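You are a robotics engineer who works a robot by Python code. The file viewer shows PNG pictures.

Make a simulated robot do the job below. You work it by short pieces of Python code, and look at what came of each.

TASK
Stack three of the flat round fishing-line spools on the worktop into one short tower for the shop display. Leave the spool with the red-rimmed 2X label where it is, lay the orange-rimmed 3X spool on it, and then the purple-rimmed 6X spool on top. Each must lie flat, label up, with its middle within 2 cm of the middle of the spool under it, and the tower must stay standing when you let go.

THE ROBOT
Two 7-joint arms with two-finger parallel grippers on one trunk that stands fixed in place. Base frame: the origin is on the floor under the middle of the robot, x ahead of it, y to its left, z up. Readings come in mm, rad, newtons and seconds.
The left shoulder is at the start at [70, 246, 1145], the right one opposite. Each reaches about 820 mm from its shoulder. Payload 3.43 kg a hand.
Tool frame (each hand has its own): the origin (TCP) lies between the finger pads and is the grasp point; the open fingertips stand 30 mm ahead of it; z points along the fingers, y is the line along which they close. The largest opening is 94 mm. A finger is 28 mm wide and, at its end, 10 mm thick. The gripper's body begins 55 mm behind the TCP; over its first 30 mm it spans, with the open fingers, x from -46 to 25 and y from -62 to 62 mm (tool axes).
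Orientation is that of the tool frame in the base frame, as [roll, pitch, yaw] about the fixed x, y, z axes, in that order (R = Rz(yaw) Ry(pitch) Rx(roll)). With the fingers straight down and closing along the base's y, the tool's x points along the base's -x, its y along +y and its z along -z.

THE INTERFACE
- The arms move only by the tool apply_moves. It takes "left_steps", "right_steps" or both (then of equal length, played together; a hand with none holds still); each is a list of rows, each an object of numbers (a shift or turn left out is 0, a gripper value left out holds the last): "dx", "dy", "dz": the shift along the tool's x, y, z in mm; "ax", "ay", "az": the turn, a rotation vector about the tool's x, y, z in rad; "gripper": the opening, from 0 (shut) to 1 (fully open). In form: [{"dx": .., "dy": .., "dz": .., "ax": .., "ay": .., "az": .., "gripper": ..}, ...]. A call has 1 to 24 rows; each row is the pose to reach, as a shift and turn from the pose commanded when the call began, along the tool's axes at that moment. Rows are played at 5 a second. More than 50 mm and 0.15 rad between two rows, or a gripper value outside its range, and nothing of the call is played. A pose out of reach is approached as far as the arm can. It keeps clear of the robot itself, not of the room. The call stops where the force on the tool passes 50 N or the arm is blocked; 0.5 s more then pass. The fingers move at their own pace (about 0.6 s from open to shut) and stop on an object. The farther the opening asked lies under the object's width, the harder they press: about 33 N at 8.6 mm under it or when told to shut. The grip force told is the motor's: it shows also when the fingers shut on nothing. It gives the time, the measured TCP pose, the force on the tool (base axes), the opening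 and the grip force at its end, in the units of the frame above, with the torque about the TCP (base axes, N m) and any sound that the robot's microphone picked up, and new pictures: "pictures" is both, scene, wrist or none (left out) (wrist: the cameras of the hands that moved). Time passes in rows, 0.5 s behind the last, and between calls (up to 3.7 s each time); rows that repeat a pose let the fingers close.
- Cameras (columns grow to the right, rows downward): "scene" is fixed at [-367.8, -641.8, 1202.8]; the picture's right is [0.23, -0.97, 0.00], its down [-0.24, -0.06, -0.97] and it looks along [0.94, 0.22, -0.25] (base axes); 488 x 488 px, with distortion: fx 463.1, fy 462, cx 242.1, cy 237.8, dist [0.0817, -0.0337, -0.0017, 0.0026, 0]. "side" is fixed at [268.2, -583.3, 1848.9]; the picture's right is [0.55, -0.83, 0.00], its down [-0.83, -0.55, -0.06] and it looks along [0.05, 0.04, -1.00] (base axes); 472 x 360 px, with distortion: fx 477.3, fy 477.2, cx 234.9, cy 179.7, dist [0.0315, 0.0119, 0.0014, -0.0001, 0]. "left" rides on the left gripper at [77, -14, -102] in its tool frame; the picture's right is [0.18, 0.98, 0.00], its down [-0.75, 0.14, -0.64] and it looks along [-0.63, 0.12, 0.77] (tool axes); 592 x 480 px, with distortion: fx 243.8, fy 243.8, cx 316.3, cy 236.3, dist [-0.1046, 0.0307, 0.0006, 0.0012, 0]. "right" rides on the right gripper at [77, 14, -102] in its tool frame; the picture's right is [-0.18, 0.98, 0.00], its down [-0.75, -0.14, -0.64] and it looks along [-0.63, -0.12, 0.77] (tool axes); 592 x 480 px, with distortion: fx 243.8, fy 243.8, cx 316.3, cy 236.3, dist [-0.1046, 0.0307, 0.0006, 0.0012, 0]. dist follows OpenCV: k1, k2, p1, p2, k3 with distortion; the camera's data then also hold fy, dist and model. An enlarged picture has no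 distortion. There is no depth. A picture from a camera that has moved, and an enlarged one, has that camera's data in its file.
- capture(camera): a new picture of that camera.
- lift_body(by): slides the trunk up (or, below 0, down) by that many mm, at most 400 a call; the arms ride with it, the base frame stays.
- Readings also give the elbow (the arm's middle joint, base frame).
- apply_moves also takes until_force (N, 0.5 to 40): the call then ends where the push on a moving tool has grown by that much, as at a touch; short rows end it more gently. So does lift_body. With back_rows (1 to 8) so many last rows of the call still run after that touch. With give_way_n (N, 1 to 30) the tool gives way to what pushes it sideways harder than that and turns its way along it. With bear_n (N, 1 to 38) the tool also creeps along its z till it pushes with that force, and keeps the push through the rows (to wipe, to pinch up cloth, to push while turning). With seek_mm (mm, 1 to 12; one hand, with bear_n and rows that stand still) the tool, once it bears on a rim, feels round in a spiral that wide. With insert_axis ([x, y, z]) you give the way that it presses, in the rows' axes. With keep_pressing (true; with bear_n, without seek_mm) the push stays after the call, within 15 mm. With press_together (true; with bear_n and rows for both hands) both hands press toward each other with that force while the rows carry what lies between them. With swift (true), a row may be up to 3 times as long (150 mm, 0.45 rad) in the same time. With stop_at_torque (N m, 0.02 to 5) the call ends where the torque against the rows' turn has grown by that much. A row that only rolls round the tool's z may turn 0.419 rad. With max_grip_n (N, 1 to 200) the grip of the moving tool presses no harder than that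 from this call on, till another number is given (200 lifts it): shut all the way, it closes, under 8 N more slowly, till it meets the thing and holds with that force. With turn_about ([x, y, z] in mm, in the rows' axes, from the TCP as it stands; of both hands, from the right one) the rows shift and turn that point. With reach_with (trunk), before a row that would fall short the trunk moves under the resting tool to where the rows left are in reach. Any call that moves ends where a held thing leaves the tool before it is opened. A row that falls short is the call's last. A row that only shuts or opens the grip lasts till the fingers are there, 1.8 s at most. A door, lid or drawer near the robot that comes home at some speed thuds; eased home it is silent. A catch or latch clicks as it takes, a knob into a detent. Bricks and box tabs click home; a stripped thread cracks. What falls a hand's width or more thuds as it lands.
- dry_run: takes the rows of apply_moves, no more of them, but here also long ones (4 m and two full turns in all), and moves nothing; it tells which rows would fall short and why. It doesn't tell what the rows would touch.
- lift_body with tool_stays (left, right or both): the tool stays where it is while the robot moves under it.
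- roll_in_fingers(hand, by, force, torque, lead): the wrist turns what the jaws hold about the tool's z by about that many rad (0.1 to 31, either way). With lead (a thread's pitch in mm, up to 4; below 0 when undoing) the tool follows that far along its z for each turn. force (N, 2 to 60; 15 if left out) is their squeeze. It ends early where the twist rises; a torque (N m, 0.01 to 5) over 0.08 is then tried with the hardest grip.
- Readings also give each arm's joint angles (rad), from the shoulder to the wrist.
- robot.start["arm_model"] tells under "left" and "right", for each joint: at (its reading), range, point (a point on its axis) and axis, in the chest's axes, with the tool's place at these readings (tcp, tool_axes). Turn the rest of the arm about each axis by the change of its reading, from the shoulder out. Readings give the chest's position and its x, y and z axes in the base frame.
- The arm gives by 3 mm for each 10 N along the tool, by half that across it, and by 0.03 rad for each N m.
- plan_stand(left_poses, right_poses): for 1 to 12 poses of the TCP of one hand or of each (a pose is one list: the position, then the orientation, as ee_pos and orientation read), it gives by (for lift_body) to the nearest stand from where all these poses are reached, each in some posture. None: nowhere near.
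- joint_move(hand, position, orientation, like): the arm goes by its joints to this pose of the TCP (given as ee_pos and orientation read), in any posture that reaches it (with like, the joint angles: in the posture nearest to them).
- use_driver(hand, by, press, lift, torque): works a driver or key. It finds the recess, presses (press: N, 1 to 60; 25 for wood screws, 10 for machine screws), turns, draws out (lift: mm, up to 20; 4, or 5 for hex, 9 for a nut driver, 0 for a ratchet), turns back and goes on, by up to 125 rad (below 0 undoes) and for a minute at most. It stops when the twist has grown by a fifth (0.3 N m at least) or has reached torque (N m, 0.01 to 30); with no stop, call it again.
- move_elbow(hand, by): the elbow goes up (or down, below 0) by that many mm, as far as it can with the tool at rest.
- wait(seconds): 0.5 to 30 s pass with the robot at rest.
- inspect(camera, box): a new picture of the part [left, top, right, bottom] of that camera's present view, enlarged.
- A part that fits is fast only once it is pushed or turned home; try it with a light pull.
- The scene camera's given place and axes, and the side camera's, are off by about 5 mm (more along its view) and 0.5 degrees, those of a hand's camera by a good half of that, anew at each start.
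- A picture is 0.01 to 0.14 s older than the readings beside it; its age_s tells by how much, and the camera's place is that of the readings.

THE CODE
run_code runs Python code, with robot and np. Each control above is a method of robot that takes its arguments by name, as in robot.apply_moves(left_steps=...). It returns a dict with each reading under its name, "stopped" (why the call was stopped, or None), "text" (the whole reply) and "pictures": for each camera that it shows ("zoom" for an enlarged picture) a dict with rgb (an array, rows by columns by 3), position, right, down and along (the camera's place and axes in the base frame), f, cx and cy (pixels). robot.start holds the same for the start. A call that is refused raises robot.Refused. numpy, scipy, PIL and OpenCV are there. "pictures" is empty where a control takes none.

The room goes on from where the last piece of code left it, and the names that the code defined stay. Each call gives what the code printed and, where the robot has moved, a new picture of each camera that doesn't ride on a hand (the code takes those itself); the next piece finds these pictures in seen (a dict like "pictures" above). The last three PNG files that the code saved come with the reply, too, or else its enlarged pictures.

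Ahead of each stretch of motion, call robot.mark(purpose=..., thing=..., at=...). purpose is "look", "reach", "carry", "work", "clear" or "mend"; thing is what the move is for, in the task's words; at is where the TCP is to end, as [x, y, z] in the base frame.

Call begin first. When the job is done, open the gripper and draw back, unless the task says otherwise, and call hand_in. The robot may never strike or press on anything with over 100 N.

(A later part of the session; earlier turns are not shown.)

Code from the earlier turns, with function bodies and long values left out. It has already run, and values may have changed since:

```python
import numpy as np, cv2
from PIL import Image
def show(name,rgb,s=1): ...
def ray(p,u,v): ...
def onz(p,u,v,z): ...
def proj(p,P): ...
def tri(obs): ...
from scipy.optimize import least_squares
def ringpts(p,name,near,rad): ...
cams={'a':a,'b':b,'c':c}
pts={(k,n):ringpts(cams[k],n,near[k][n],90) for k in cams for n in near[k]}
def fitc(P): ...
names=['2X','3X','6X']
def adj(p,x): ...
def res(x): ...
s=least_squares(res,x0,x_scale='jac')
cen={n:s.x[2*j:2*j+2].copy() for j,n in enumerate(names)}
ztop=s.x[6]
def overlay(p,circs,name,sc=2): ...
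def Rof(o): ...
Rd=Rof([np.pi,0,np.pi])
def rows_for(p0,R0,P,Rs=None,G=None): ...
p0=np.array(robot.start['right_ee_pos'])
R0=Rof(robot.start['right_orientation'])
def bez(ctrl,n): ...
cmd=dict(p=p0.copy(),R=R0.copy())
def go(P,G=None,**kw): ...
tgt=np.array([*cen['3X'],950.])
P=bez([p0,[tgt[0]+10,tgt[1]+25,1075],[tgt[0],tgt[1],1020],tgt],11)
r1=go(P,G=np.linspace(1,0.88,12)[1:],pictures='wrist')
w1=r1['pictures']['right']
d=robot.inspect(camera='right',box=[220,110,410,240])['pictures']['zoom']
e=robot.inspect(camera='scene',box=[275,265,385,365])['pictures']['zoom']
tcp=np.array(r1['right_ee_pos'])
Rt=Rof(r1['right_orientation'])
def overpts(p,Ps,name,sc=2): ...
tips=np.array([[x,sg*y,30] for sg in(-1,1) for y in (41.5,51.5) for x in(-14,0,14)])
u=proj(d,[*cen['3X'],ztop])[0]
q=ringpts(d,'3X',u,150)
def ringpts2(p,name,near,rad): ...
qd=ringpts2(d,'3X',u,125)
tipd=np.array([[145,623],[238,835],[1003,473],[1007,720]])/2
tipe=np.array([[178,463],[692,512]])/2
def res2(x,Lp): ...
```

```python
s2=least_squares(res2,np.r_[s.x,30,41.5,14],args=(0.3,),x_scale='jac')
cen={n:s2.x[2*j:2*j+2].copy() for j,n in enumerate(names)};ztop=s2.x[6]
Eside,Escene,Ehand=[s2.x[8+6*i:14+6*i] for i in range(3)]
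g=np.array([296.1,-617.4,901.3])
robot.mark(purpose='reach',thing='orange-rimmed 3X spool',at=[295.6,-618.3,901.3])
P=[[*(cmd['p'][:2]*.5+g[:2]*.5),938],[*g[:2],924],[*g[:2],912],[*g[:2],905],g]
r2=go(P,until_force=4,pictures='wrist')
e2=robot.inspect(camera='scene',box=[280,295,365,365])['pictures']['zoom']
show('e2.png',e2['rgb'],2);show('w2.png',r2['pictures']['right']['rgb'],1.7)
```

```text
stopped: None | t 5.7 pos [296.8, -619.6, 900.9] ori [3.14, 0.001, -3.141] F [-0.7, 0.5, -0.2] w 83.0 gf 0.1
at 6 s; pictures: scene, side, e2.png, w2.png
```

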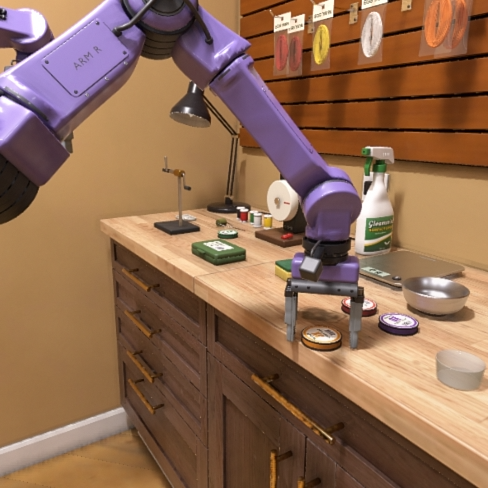

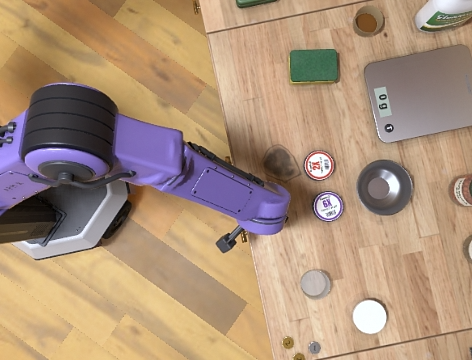

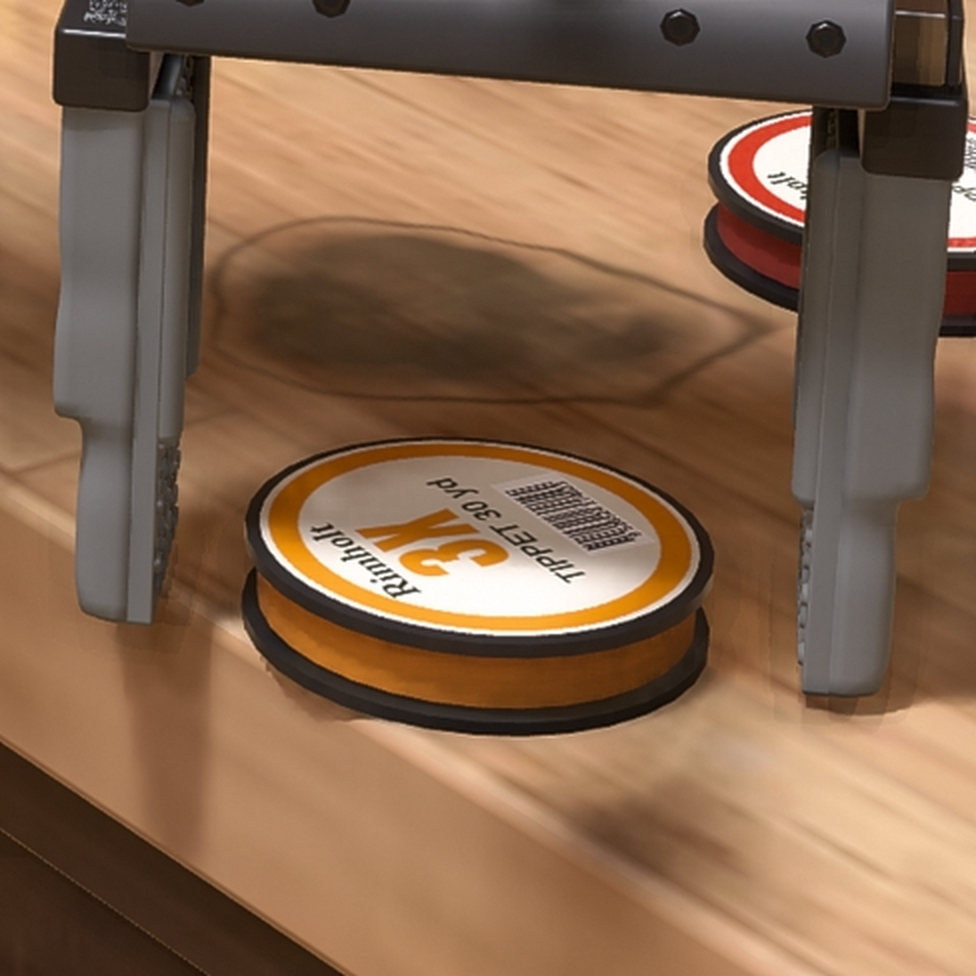

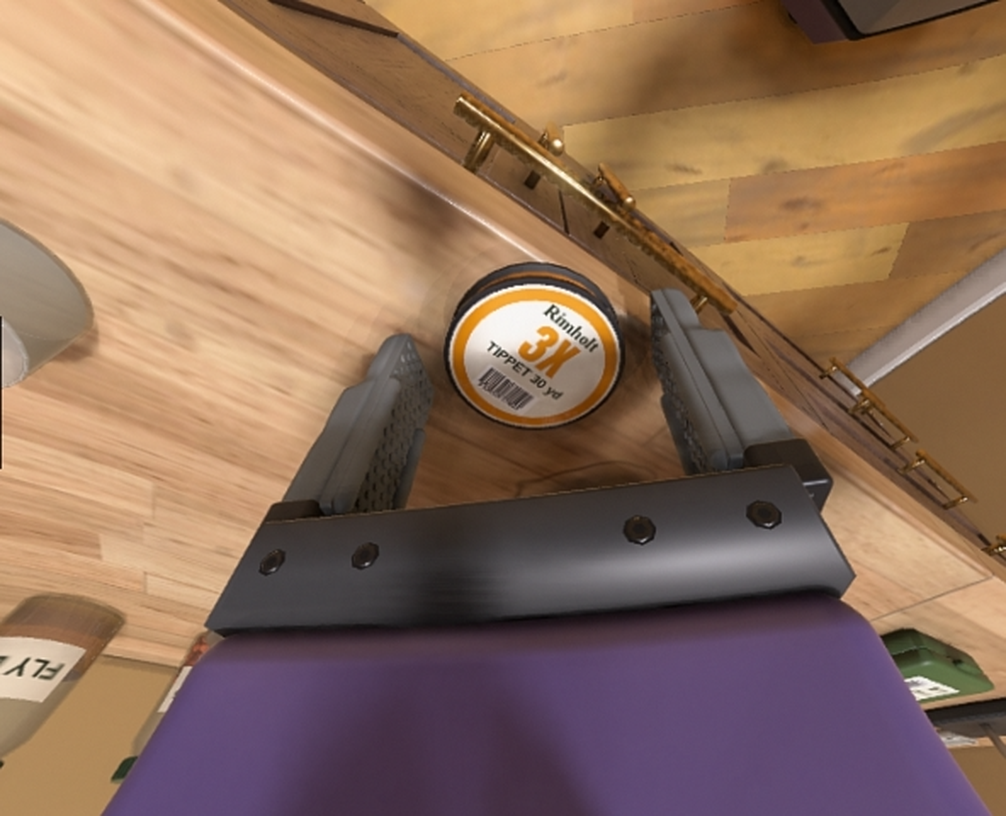

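```python
robot.mark(purpose='reach',thing='orange-rimmed 3X spool',at=[296.1,-618.3,901.0])
r3=go([cmd['p'].copy()],G=[0.0],max_grip_n=15)
if 55<r3['right_grip_width']<66 and r3['right_grasp_force']>8:
    st=cmd['p'].copy();t2=np.array([cen['2X'][0]+0.8,cen['2X'][1]+0.8,928.])
    robot.mark(purpose='carry',thing='orange-rimmed 3X spool onto the red-rimmed 2X spool',at=[float(t2[0]),float(t2[1]),914.])
    P=bez([st,st+[0,0,60],[*st[:2],965],[*t2[:2],965],[*t2[:2],965],t2],11)
    print(P.round())
    r4=go(P,pictures='wrist')
    e3=robot.inspect(camera='scene',box=[315,260,405,340])['pictures']['zoom']
    show('e3.png',e3['rgb'],2);show('w3.png',r4['pictures']['right']['rgb'],1.7)
```

```text
stopped: None | t 7.4 pos [297.1, -619.4, 901.1] ori [3.14, 0.001, -3.141] F [0.3, -0.1, 0.6] w 60.4 gf 12.7
[[ 296. -617.  906.]
 [ 296. -618.  918.]
 [ 301. -619.  937.]
 [ 319. -627.  953.]
 [ 345. -637.  959.]
 [ 373. -649.  961.]
 [ 399. -660.  961.]
 [ 422. -669.  956.]
 [ 436. -675.  945.]
 [ 438. -676.  932.]
 [ 438. -676.  928.]]
stopped: None | t 10.0 pos [438.2, -677.6, 928.9] ori [3.138, 0.001, -3.141] F [0.2, 0.7, -0.5] w 60.4 gf 12.6
at 10 s; pictures: scene, side, e3.png, w3.png
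```

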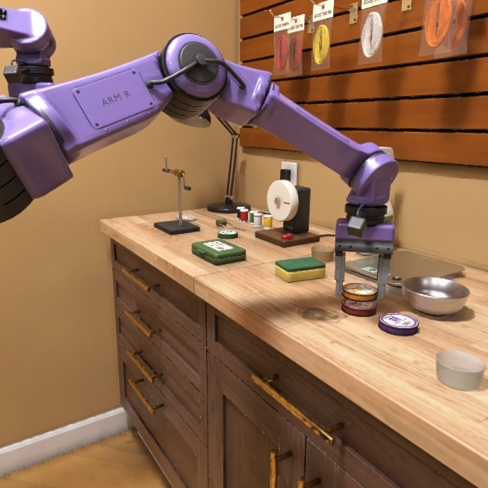

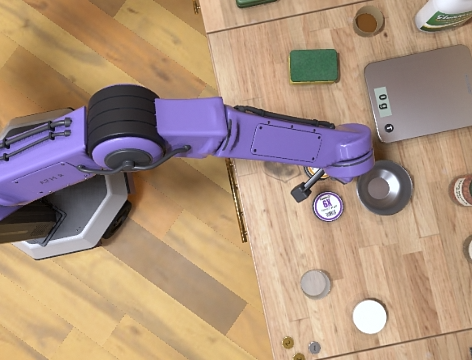

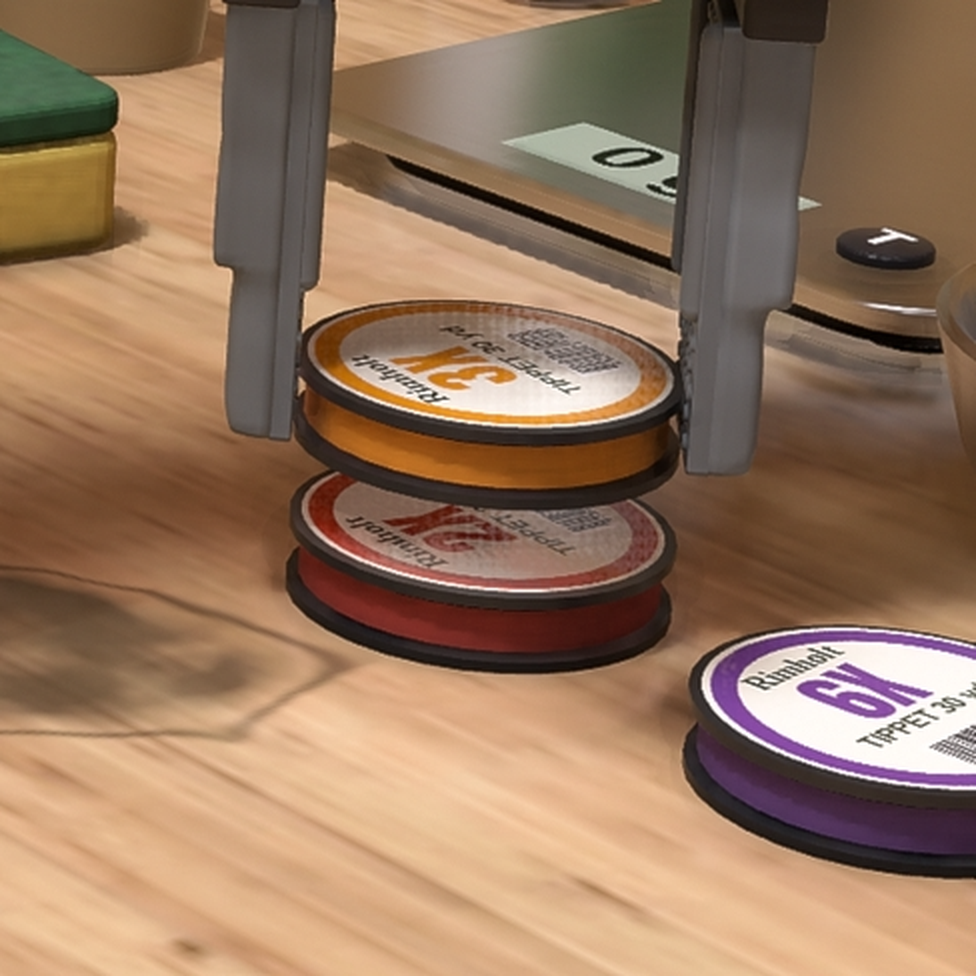

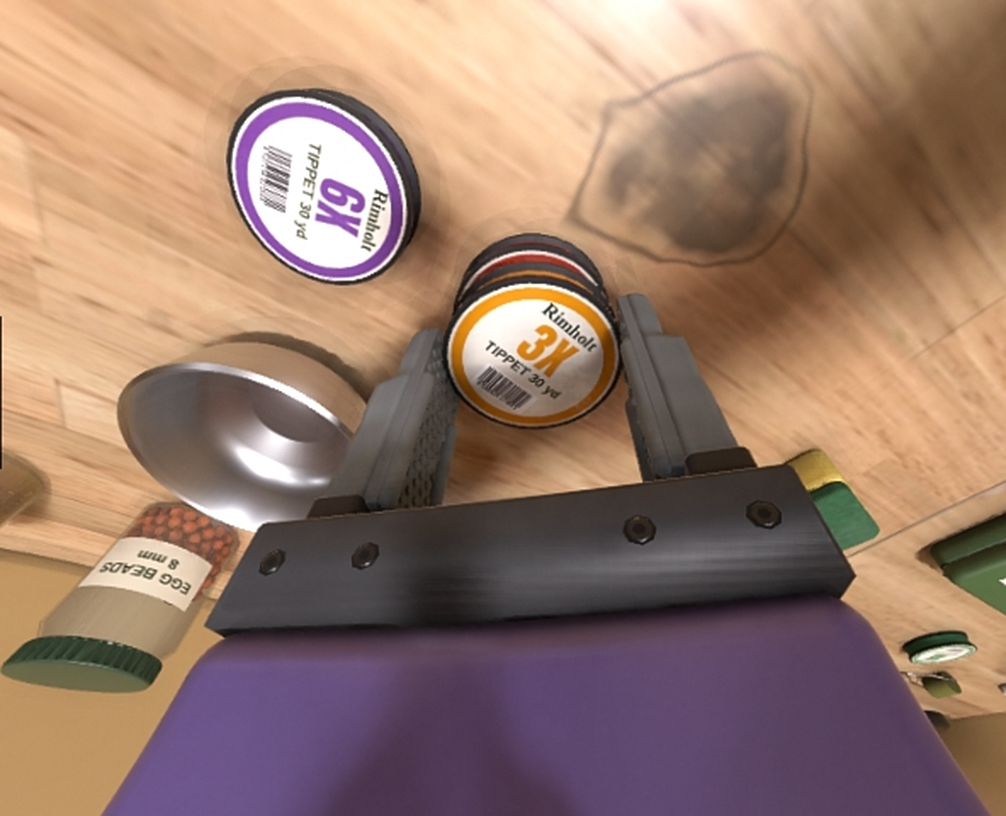

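```python
f1=robot.inspect(camera='right',box=[120,35,380,260])['pictures']['zoom']
F1=adj(f1,Ehand)
for n,z in (('3X',ztop+27.9),('6X',ztop)):
    cc=cen['2X'] if n=='3X' else cen[n]
    u=proj(F1,[*cc,z])[0];q=ringpts2(f1,n,u,125 if n=='3X' else 160)
    print(n,fitc(onz(F1,q[:,0],q[:,1],z)))
overlay(F1,[(*cen['2X'],ztop,27.5,(0,255,0)),(*cen['2X'],ztop+27.9,27.5,(0,255,255)),(*cen['6X'],ztop,27.5,(0,255,0))],'of.png')
overlay(adj(e3,Escene),[(*cen['2X'],ztop,27.5,(0,255,0)),(*cen['2X'],ztop+27.9,27.5,(0,255,255))],'oe3.png')
```

```text
3X (array([ 435.62278221, -677.24983517]), np.float64(26.326443943688112), np.float64(0.636237717476839))
6X (array([ 377.02061605, -738.09825647]), np.float64(27.59815059698185), np.float64(0.05972393434724207))
at 10 s; pictures: of.png, oe3.png
```

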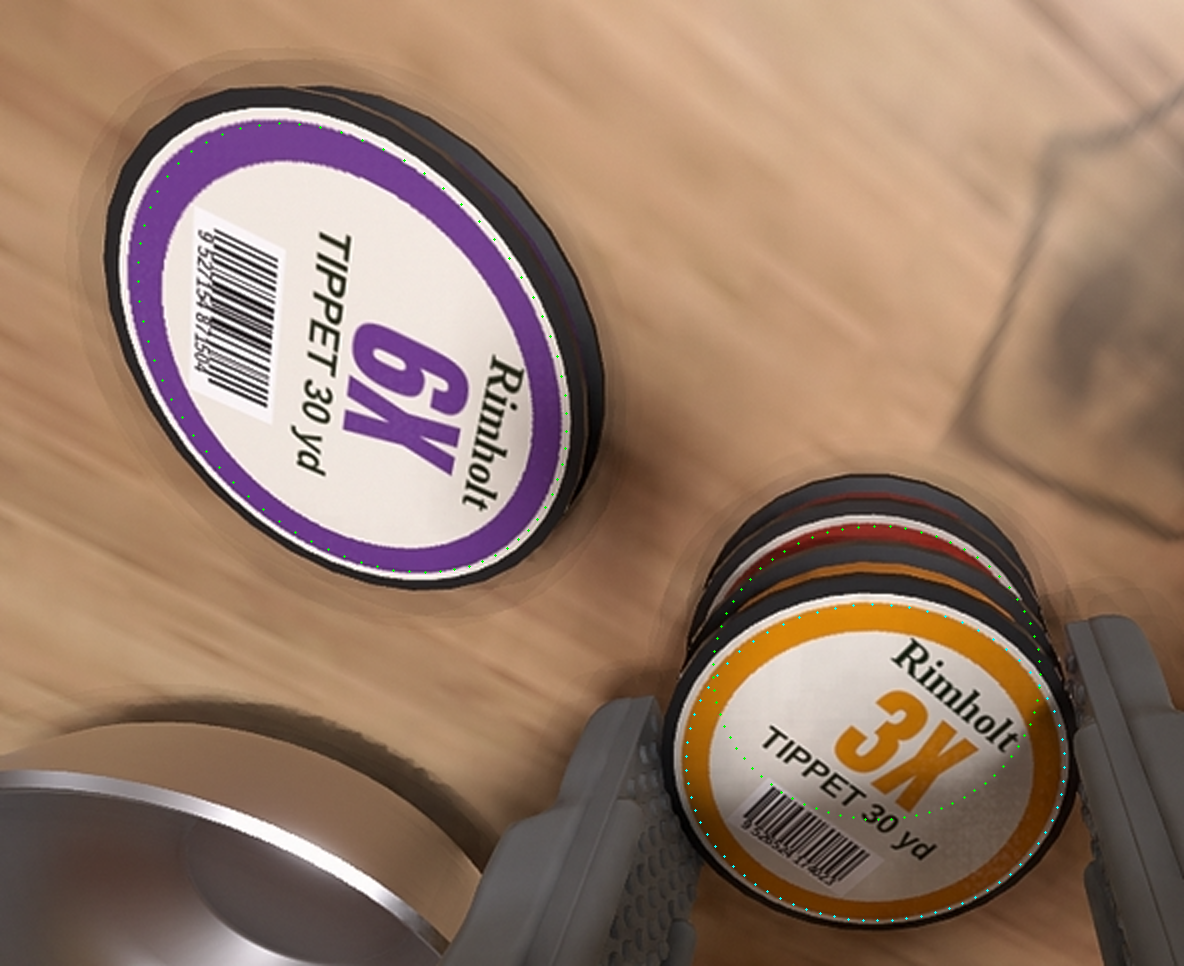

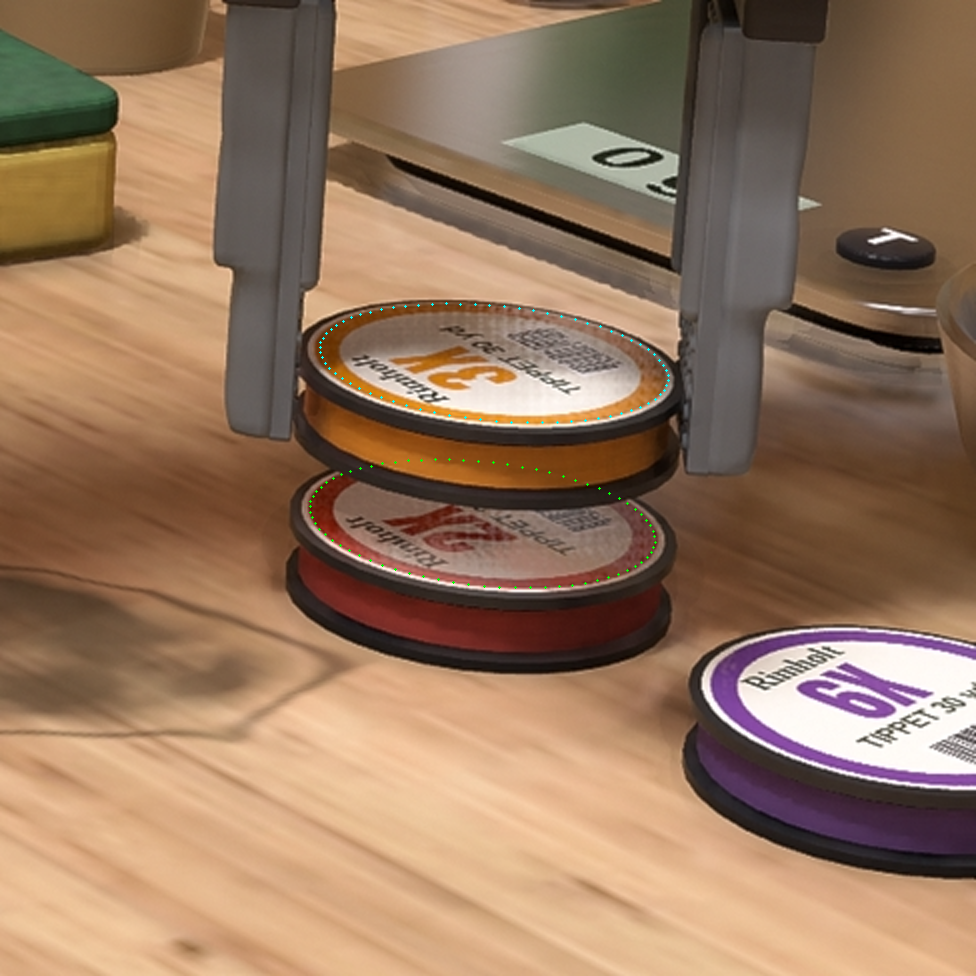

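```python
robot.mark(purpose='carry',thing='orange-rimmed 3X spool onto the red-rimmed 2X spool',at=[438.,-677.,914.])
xy=cmd['p'][:2].copy()
r5=go([[*xy,z] for z in (923,919,916.5,915,913.8,912.8,912)],until_force=2.5)
e4=robot.inspect(camera='scene',box=[315,260,405,340])['pictures']['zoom']
show('e4.png',e4['rgb'],2)
```

```text
stopped: stopped in row 7 (right hand): the force on the tool changed by as much as was asked; the commanded pose now lies on the row's line, as far along as the tool got | t 12.0 pos [437.9, -677.5, 914.8] ori [3.138, 0.001, -3.141] F [0.1, -0.1, 1.0] w 60.4 gf 13.1
at 12 s; pictures: scene, side, e4.png
```

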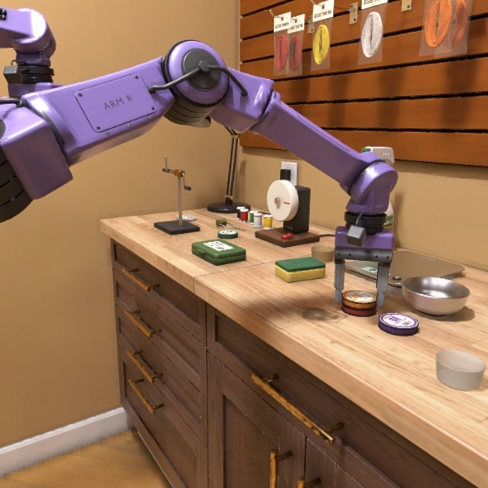

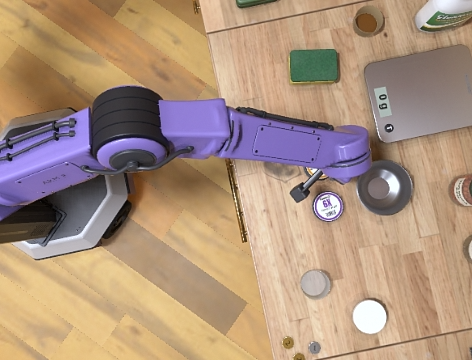

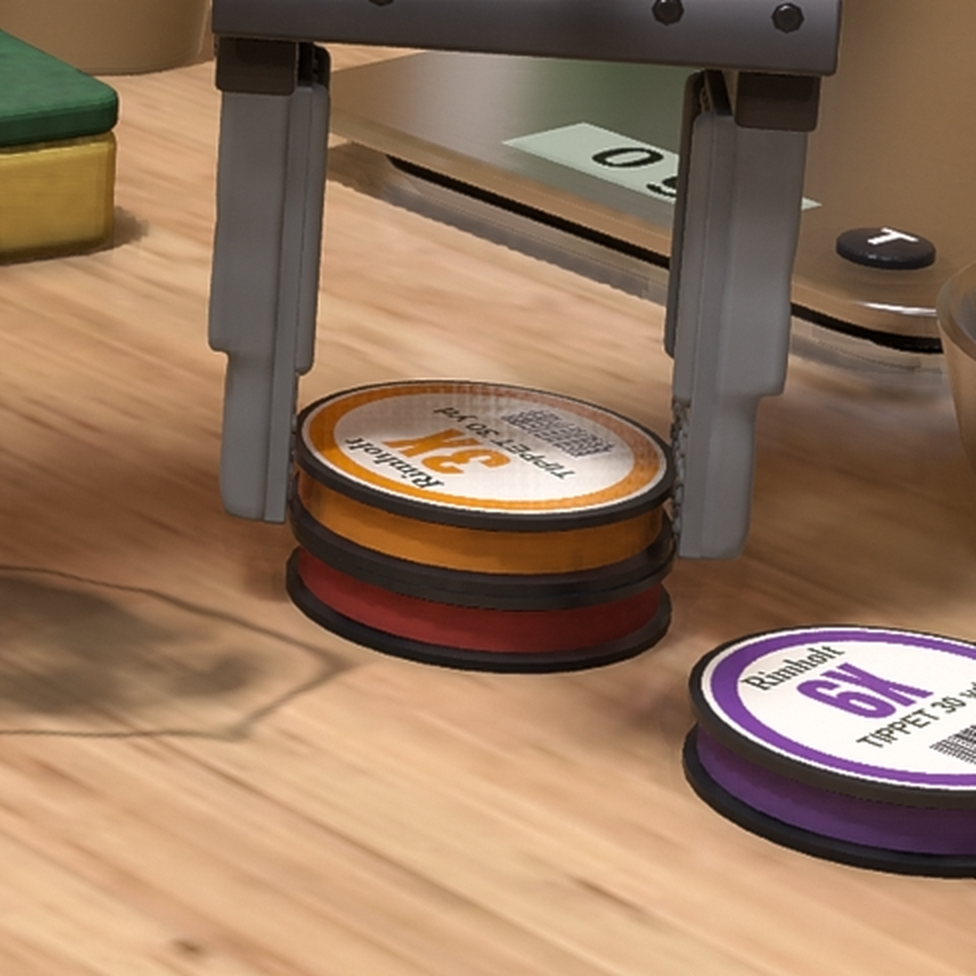

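```python
cmd['p']=np.array([*xy,914.5]);cmd['R']=Rd.copy()
robot.mark(purpose='clear',thing='orange-rimmed 3X spool',at=[float(xy[0]),float(xy[1]),914.5])
r6=go([cmd['p'].copy()],G=[0.83])
if r6['right_grip_width']>72:
    st=cmd['p'].copy();t3=np.array([377.6,-737.0,928.])
    robot.mark(purpose='reach',thing='purple-rimmed 6X spool',at=[377.2,-738.,901.])
    P=bez([st,st+[0,0,50],[*st[:2],975],[*t3[:2],975],[*t3[:2],965],t3],9)
    print(P.round())
    r7=go(P,pictures='wrist')
    f2=robot.inspect(camera='right',box=[210,110,420,330])['pictures']['zoom'];F2=adj(f2,Ehand)
    u=proj(F2,[*cen['6X'],ztop])[0];q=ringpts2(f2,'6X',u,150);print(fitc(onz(F2,q[:,0],q[:,1],ztop)))
    e5=robot.inspect(camera='scene',box=[330,255,450,350])['pictures']['zoom']
    show('e5.png',e5['rgb'],2);show('w5.png',r7['pictures']['right']['rgb'],1.7)
```

```text
stopped: None | t 12.6 pos [438.1, -677.7, 914.3] ori [3.138, 0.001, -3.141] F [0.6, -1.4, -0.2] w 78.3 gf 0.1
[[ 438. -676.  919.]
 [ 438. -676.  932.]
 [ 434. -680.  951.]
 [ 421. -693.  966.]
 [ 402. -712.  968.]
 [ 386. -729.  962.]
 [ 378. -736.  946.]
 [ 378. -737.  933.]
 [ 378. -737.  928.]]
stopped: None | t 14.9 pos [377.6, -738.5, 928.1] ori [3.138, 0.001, -3.141] F [0.3, -0.3, 0.4] w 78.3 gf 0.1
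(array([ 375.37154702, -737.71455414]), np.float64(26.870758315188425), np.float64(0.4995934627709641))
at 15 s; pictures: scene, side, e5.png, w5.png
```

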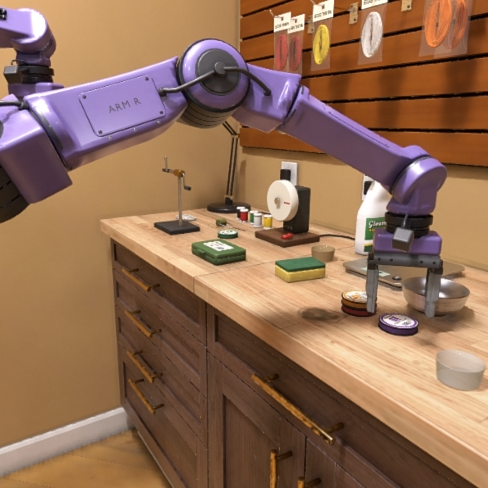

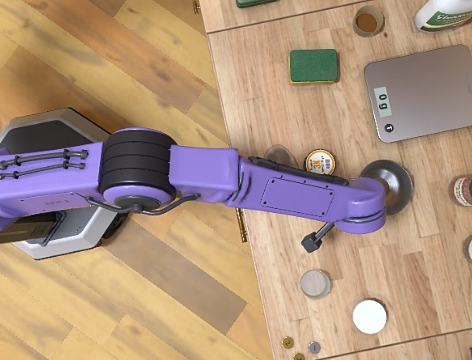

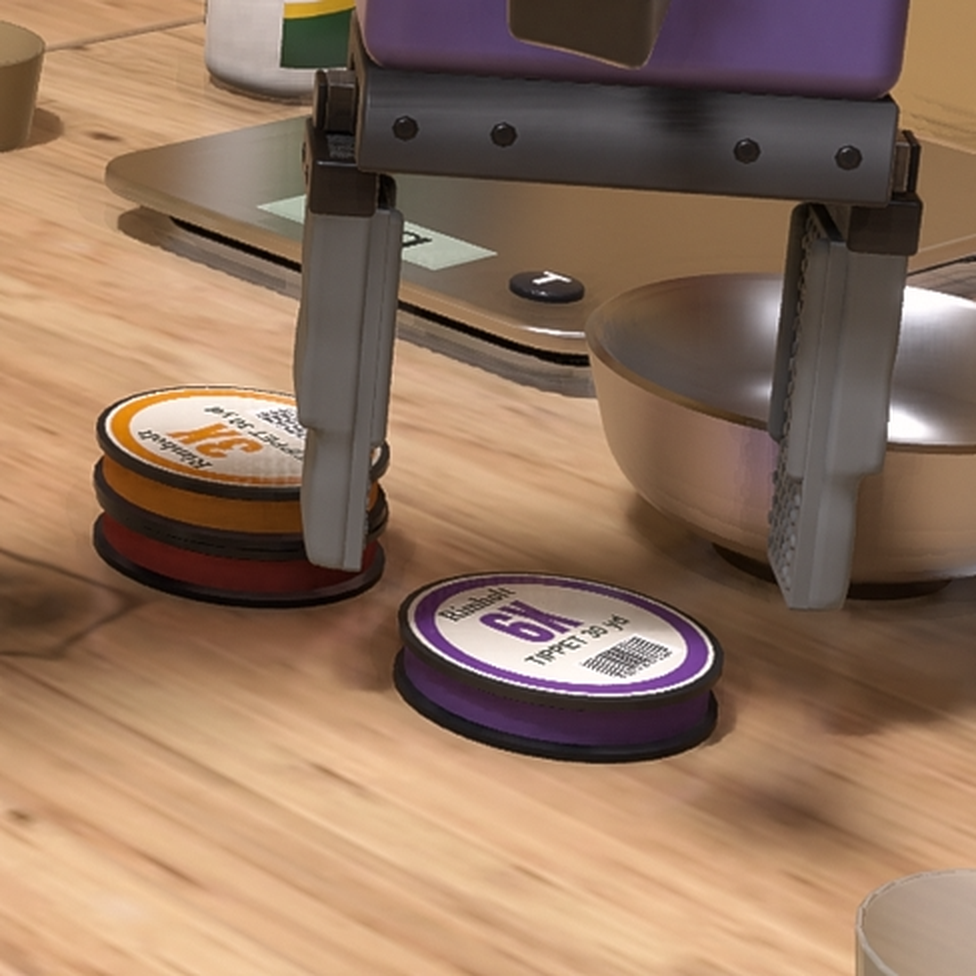

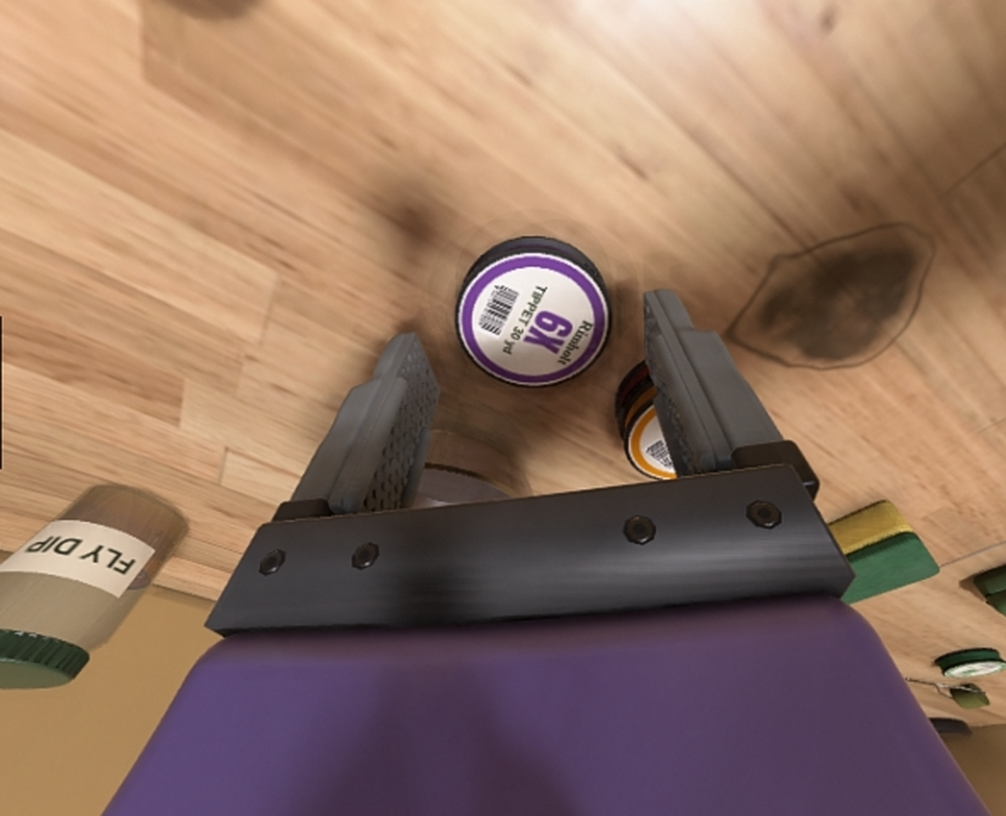

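```python
robot.mark(purpose='reach',thing='purple-rimmed 6X spool',at=[377.5,-738.,901.2])
q2=cmd['p'][:2].copy()
r8=go([[*q2,z] for z in (919,910,904,901.3)],until_force=4)
if r8['stopped'] is None:
    r9=go([cmd['p'].copy()],G=[0.0],max_grip_n=15)
    if 55<r9['right_grip_width']<66 and r9['right_grasp_force']>8:
        st=cmd['p'].copy();t4=np.array([xy[0],xy[1],941.])
        robot.mark(purpose='carry',thing='purple-rimmed 6X spool onto the orange-rimmed 3X spool',at=[float(xy[0]),float(xy[1]),928.])
        P=bez([st,st+[0,0,55],[*st[:2],980],[*t4[:2],975],[*t4[:2],968],t4],10)
        print(P.round())
        r10=go(P,pictures='wrist')
        e6=robot.inspect(camera='scene',box=[315,250,405,330])['pictures']['zoom']
        f3=robot.inspect(camera='right',box=[240,115,390,265])['pictures']['zoom']
        overlay(adj(f3,Ehand),[(*cen['2X'],ztop+13.5,27.5,(0,255,0)),(*cen['2X'],ztop+r10['right_ee_pos'][2]-r9['right_ee_pos'][2],27.5,(0,255,255))],'of3.png')
        show('e6.png',e6['rgb'],2)
```

```text
stopped: None | t 16.6 pos [378.5, -738.2, 901.4] ori [3.138, 0.001, -3.141] F [-0.7, 0.1, -0.6] w 78.3 gf 0.0
stopped: None | t 18.1 pos [378.7, -738.2, 901.8] ori [3.138, 0.001, -3.141] F [-0.3, -0.3, 1.2] w 60.5 gf 13.0
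[[ 378. -737.  905.]
 [ 378. -737.  916.]
 [ 379. -736.  933.]
 [ 384. -730.  952.]
 [ 398. -717.  966.]
 [ 414. -700.  970.]
 [ 429. -685.  967.]
 [ 437. -677.  955.]
 [ 438. -676.  945.]
 [ 438. -676.  941.]]
stopped: stopped in row 10 (right hand): the held thing left the tool; the commanded pose is now the measured one | t 20.7 pos [438.8, -676.0, 943.5] ori [-3.138, -0.008, 3.141] F [-0.1, -0.1, 0.1] w 36.4 gf 0.0
at 21 s; pictures: scene, side, of3.png, e6.png
```

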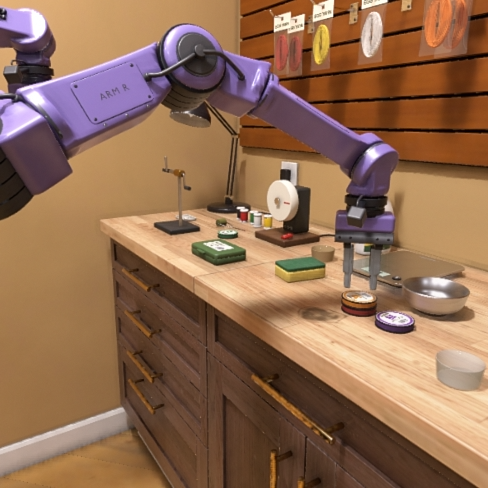

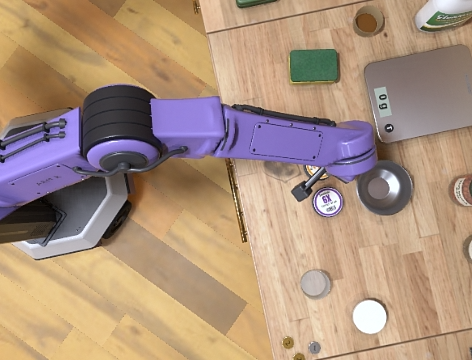

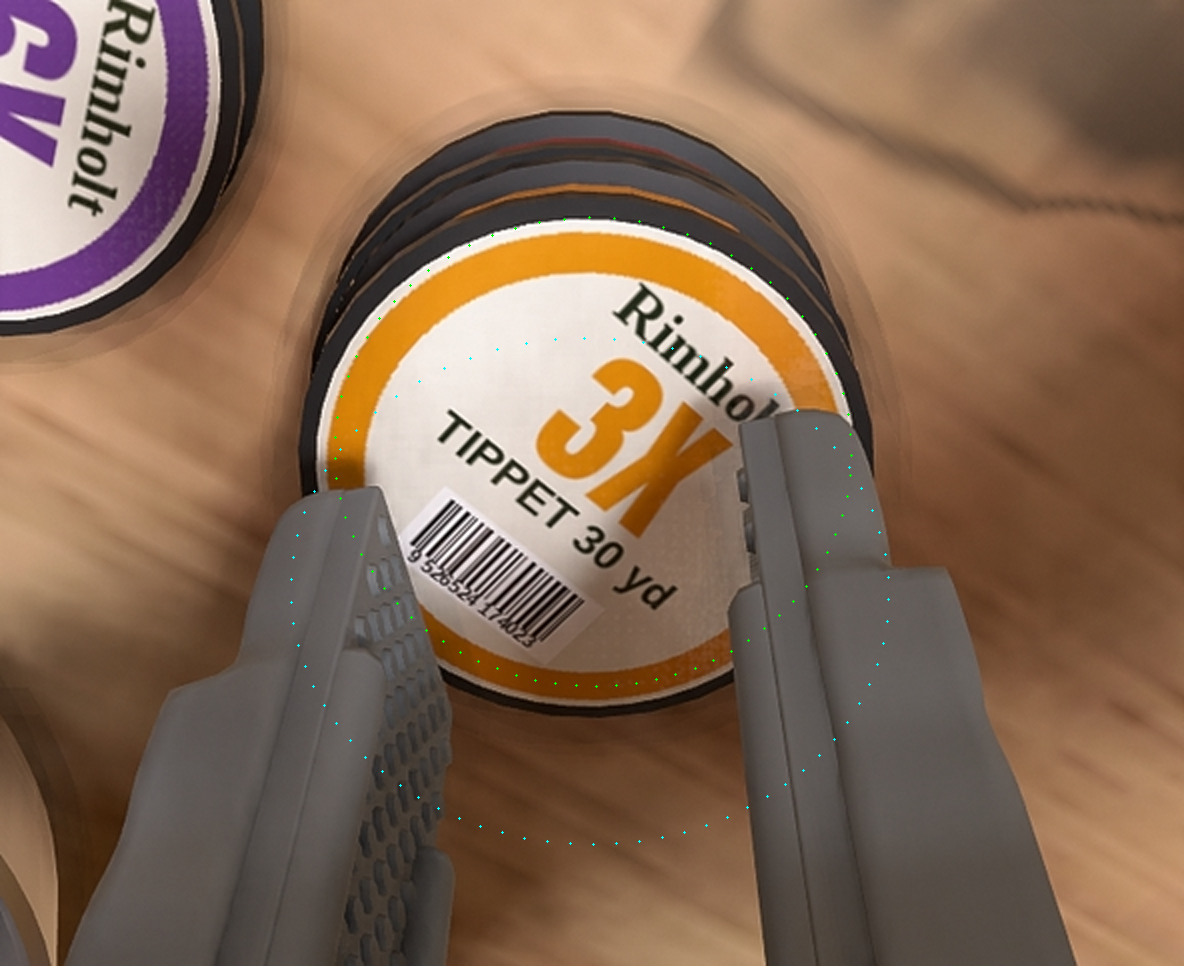

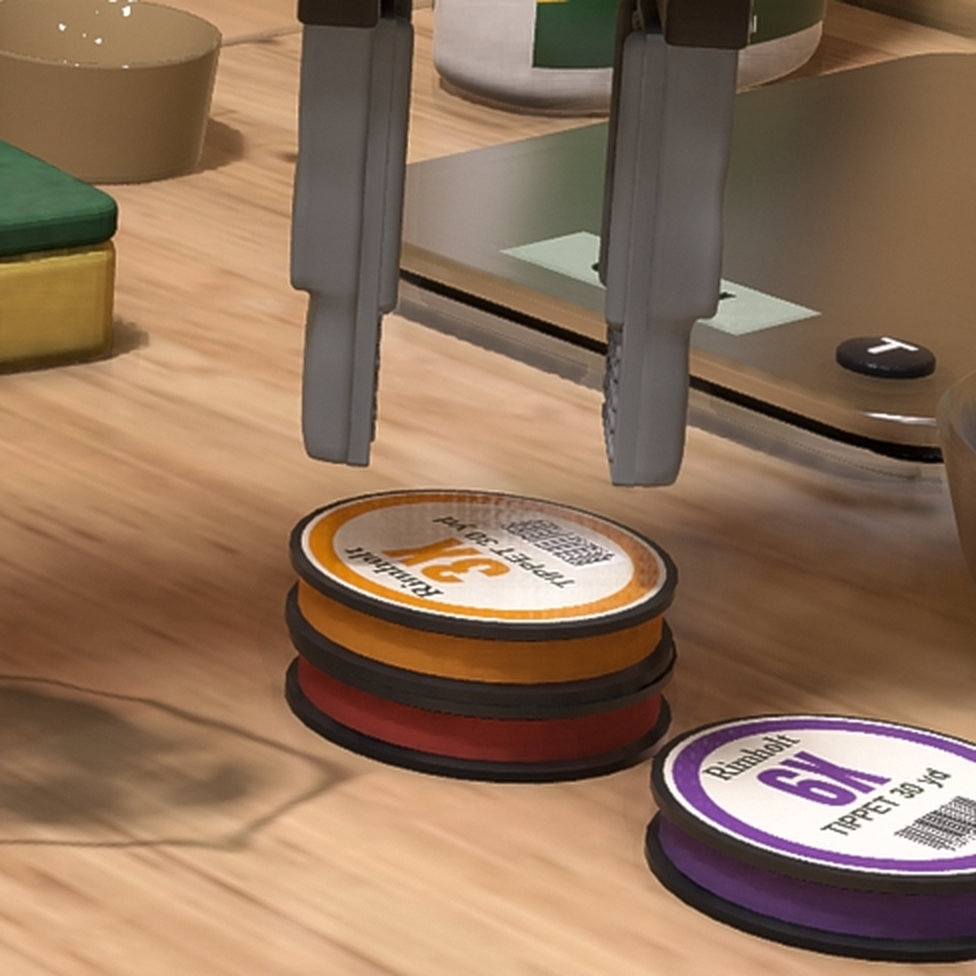

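```python
print(r9['text']);print(r10['text'])
show('w6.png',r10['pictures']['right']['rgb'],1.7)
f4=robot.inspect(camera='right',box=[130,30,380,260])['pictures']['zoom'];F4=adj(f4,Ehand)
u=proj(F4,[383,-731,ztop])[0];q=ringpts2(f4,'6X',u,170)
for z in (ztop,ztop+2): print('hand 6X',z,fitc(onz(F4,q[:,0],q[:,1],z)))
a2=robot.inspect(camera='side',box=[290,140,420,230])['pictures']['zoom'];A2=adj(a2,Eside)
u=proj(A2,[383,-731,ztop])[0];q=ringpts(a2,'6X',u,80);print('side 6X',fitc(onz(A2,q[:,0],q[:,1],ztop)))
e7=robot.inspect(camera='scene',box=[335,280,425,345])['pictures']['zoom'];E7=adj(e7,Escene)
u=proj(E7,[383,-731,ztop])[0];q=ringpts(e7,'6X',u,130);print('scene 6X',fitc(onz(E7,q[:,0],q[:,1],ztop)))
show('a2.png',a2['rgb'],2);show('e7.png',e7['rgb'],2)
```

```text
t: 18.1
left_ee_pos: [496.9, -30.5, 1161.6]
left_orientation: [3.141, 0.0, -3.141]
left_force: [0.5, 0.1, 0.2]
left_mean force: [-0.35, 0.23, 0.16]
left_torque: [-0.03, 0.0, 0.0]
left_grip_width: 93.9
left_grasp_force: 0.0
left_joint angles: [2.557, -0.12, 0.749, 1.203, 0.213, -1.714, 1.272]
left_elbow: [245.5, 195.4, 1371.5]
right_ee_pos: [378.7, -738.2, 901.8]
right_orientation: [3.138, 0.001, -3.141]
right_force: [-0.3, -0.3, 1.2]
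right_mean force: [0.07, 0.0, 0.25]
right_torque: [-0.03, 0.03, 0.02]
right_grip_width: 60.5
right_grasp_force: 13.0
right_joint angles: [2.126, 0.77, -0.744, 0.941, 0.703, -1.258, -0.812]
right_elbow: [248.6, -463.3, 1228.5]
right joints allow a turn about the tool's z of: [3.84, -2.793]
trunk travel left (down, up): [-726.0, 114.0]
chest position: [-0.5, 0.2, 1145.0]
chest axes: [[1.0, 0.0, -0.0001], [0.0, 1.0, 0.0002], [0.0001, -0.0002, 1.0]]
t: 20.7
left_ee_pos: [496.8, -30.2, 1161.7]
left_orientation: [3.141, 0.0, -3.141]
left_force: [0.1, 0.2, -0.2]
left_torque: [0.0, 0.0, 0.01]
left_grip_width: 93.9
left_grasp_force: 0.0
left_joint angles: [2.557, -0.12, 0.747, 1.211, 0.208, -1.702, 1.269]
left_elbow: [245.2, 192.9, 1373.8]
right_ee_pos: [438.8, -676.0, 943.5]
right_orientation: [-3.138, -0.008, 3.141]
right_force: [-0.1, -0.1, 0.1]
right_torque: [0.01, 0.02, 0.02]
right_grip_width: 36.4
right_grasp_force: 0.0
right_joint angles: [2.192, 0.555, -0.75, 1.073, 0.73, -1.272, -0.682]
right_elbow: [271.8, -417.4, 1270.7]
right joints allow a turn about the tool's z of: [3.84, -2.967]
trunk travel left (down, up): [-729.0, 111.0]
chest position: [-0.0, -1.2, 1148.1]
chest axes: [[1.0, 0.0, -0.0001], [0.0, 1.0, 0.0001], [0.0001, -0.0001, 1.0]]
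stopped in row 10 (right hand): the held thing left the tool; the commanded pose is now the measured one
hand 6X 883.3101266572601 (array([ 384.31833156, -733.01483313]), np.float64(27.53751349451727), np.float64(0.08105458124753058))
hand 6X 885.3101266572601 (array([ 384.01436267, -732.10724008]), np.float64(27.19078257785431), np.float64(0.08003400510651826))
side 6X (array([ 384.41352368, -732.15388992]), np.float64(27.60575488821142), np.float64(0.20722915992772648))
scene 6X (array([ 384.29609993, -732.17063176]), np.float64(27.454632393851764), np.float64(0.17422396494942638))
at 22 s; pictures: w6.png, a2.png, e7.png
```

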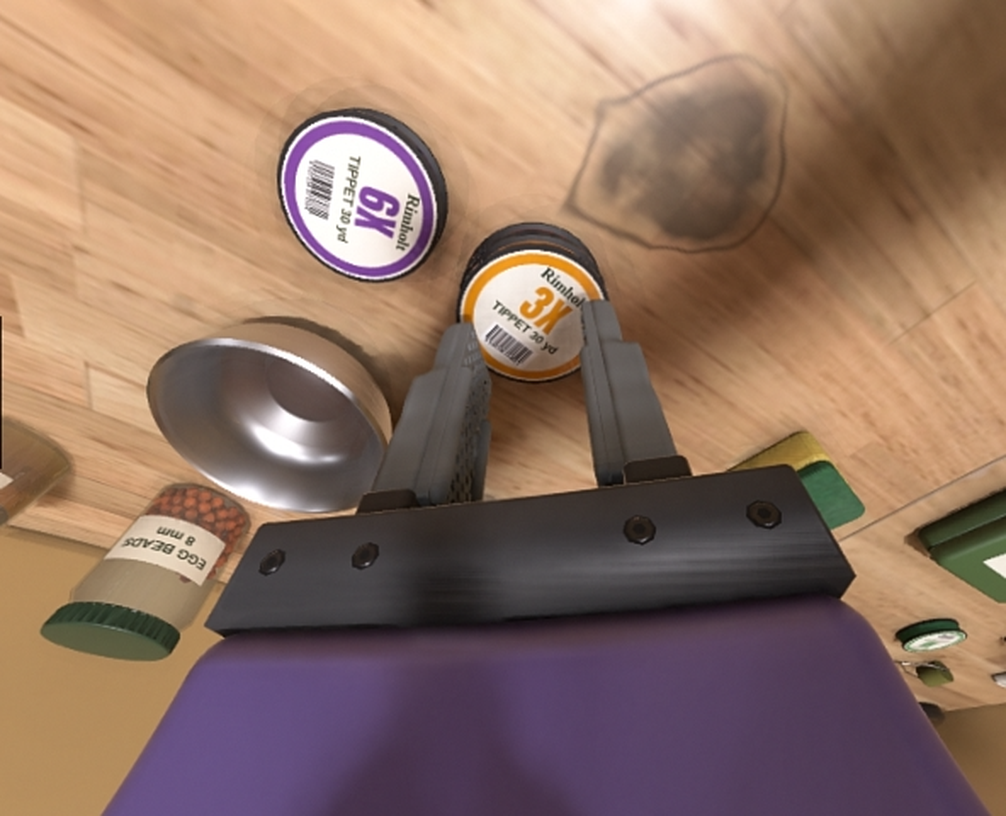

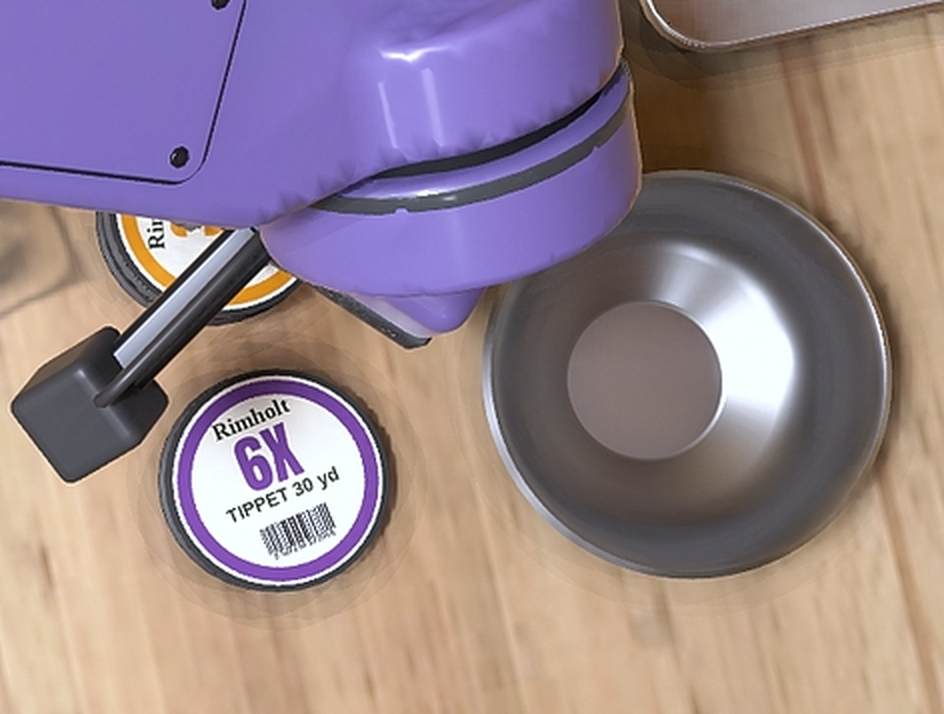

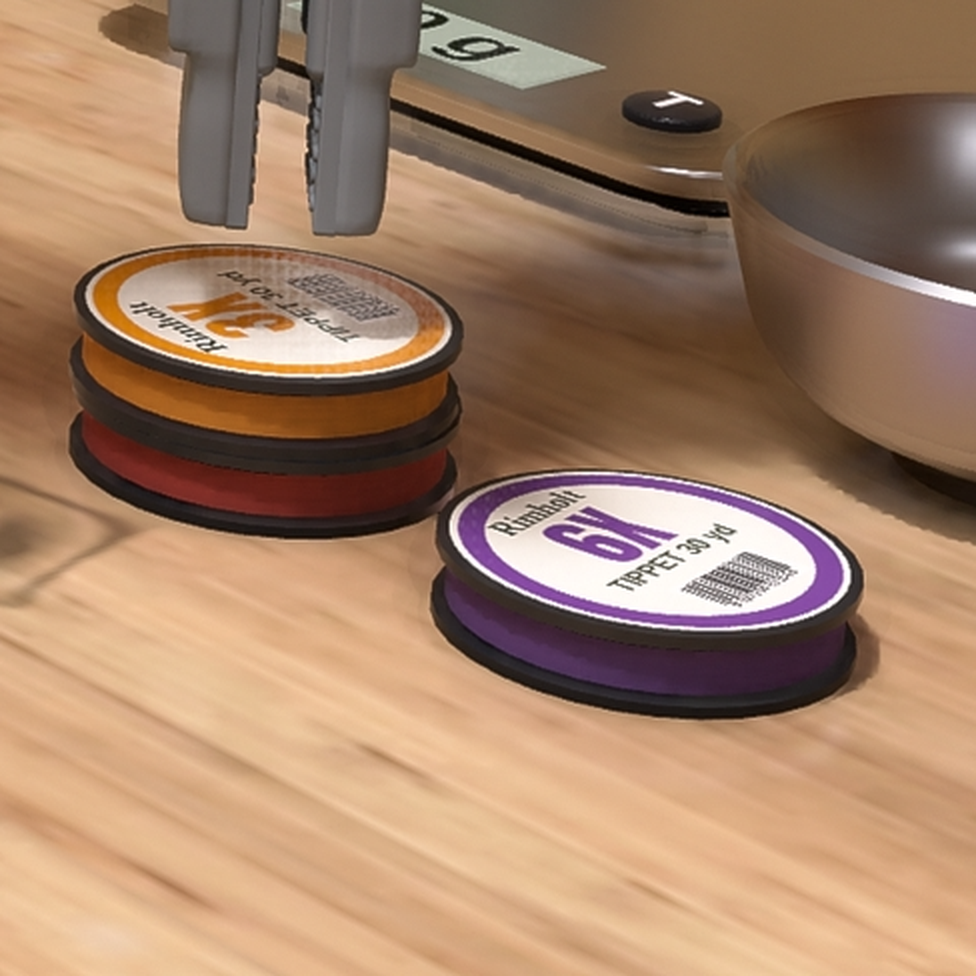

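```python
cen['6X']=np.array([384.3,-732.5])
st=cmd['p'].copy();t5=np.array([384.0,-732.0,922.])
robot.mark(purpose='mend',thing='purple-rimmed 6X spool',at=[384.3,-732.5,900.5])
P=bez([st,st+[0,0,25],[*st[:2],972],[*t5[:2],975],[*t5[:2],965],t5],9)
print(P.round())
r11=go(P,G=[.3,.5,.7,.81,.81,.81,.81,.81,.81],pictures='wrist')
show('w7.png',r11['pictures']['right']['rgb'],1.7)
if r11['stopped'] is None and r11['right_grip_width']>72:
    err=np.array(r11['right_ee_pos'][:2])-cen['6X'];print('err',err)
    if np.linalg.norm(err)<3.5:
        q2=cmd['p'][:2]-np.clip(err,-2,2)
        r12=go([[*q2,z] for z in (913,906,902,900.2)],until_force=3,pictures='wrist')
        e8=robot.inspect(camera='scene',box=[350,280,435,345])['pictures']['zoom']
        show('e8.png',e8['rgb'],2);show('w8.png',r12['pictures']['right']['rgb'],1.7)
```

```text
[[ 439. -676.  947.]
 [ 437. -677.  958.]
 [ 428. -687.  967.]
 [ 413. -702.  969.]
 [ 398. -717.  965.]
 [ 387. -729.  953.]
 [ 384. -732.  937.]
 [ 384. -732.  926.]
 [ 384. -732.  922.]]
stopped: None | t 24.6 pos [384.3, -733.3, 923.6] ori [3.141, 0.002, -3.141] F [0.1, -0.7, -0.3] w 76.5 gf 0.1
err [ 0.  -0.8]
stopped: None | t 26.0 pos [383.9, -732.8, 901.2] ori [3.14, 0.002, -3.141] F [0.0, -0.4, -0.4] w 76.5 gf 0.1
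at 26 s; pictures: scene, side, w7.png, e8.png, w8.png
```

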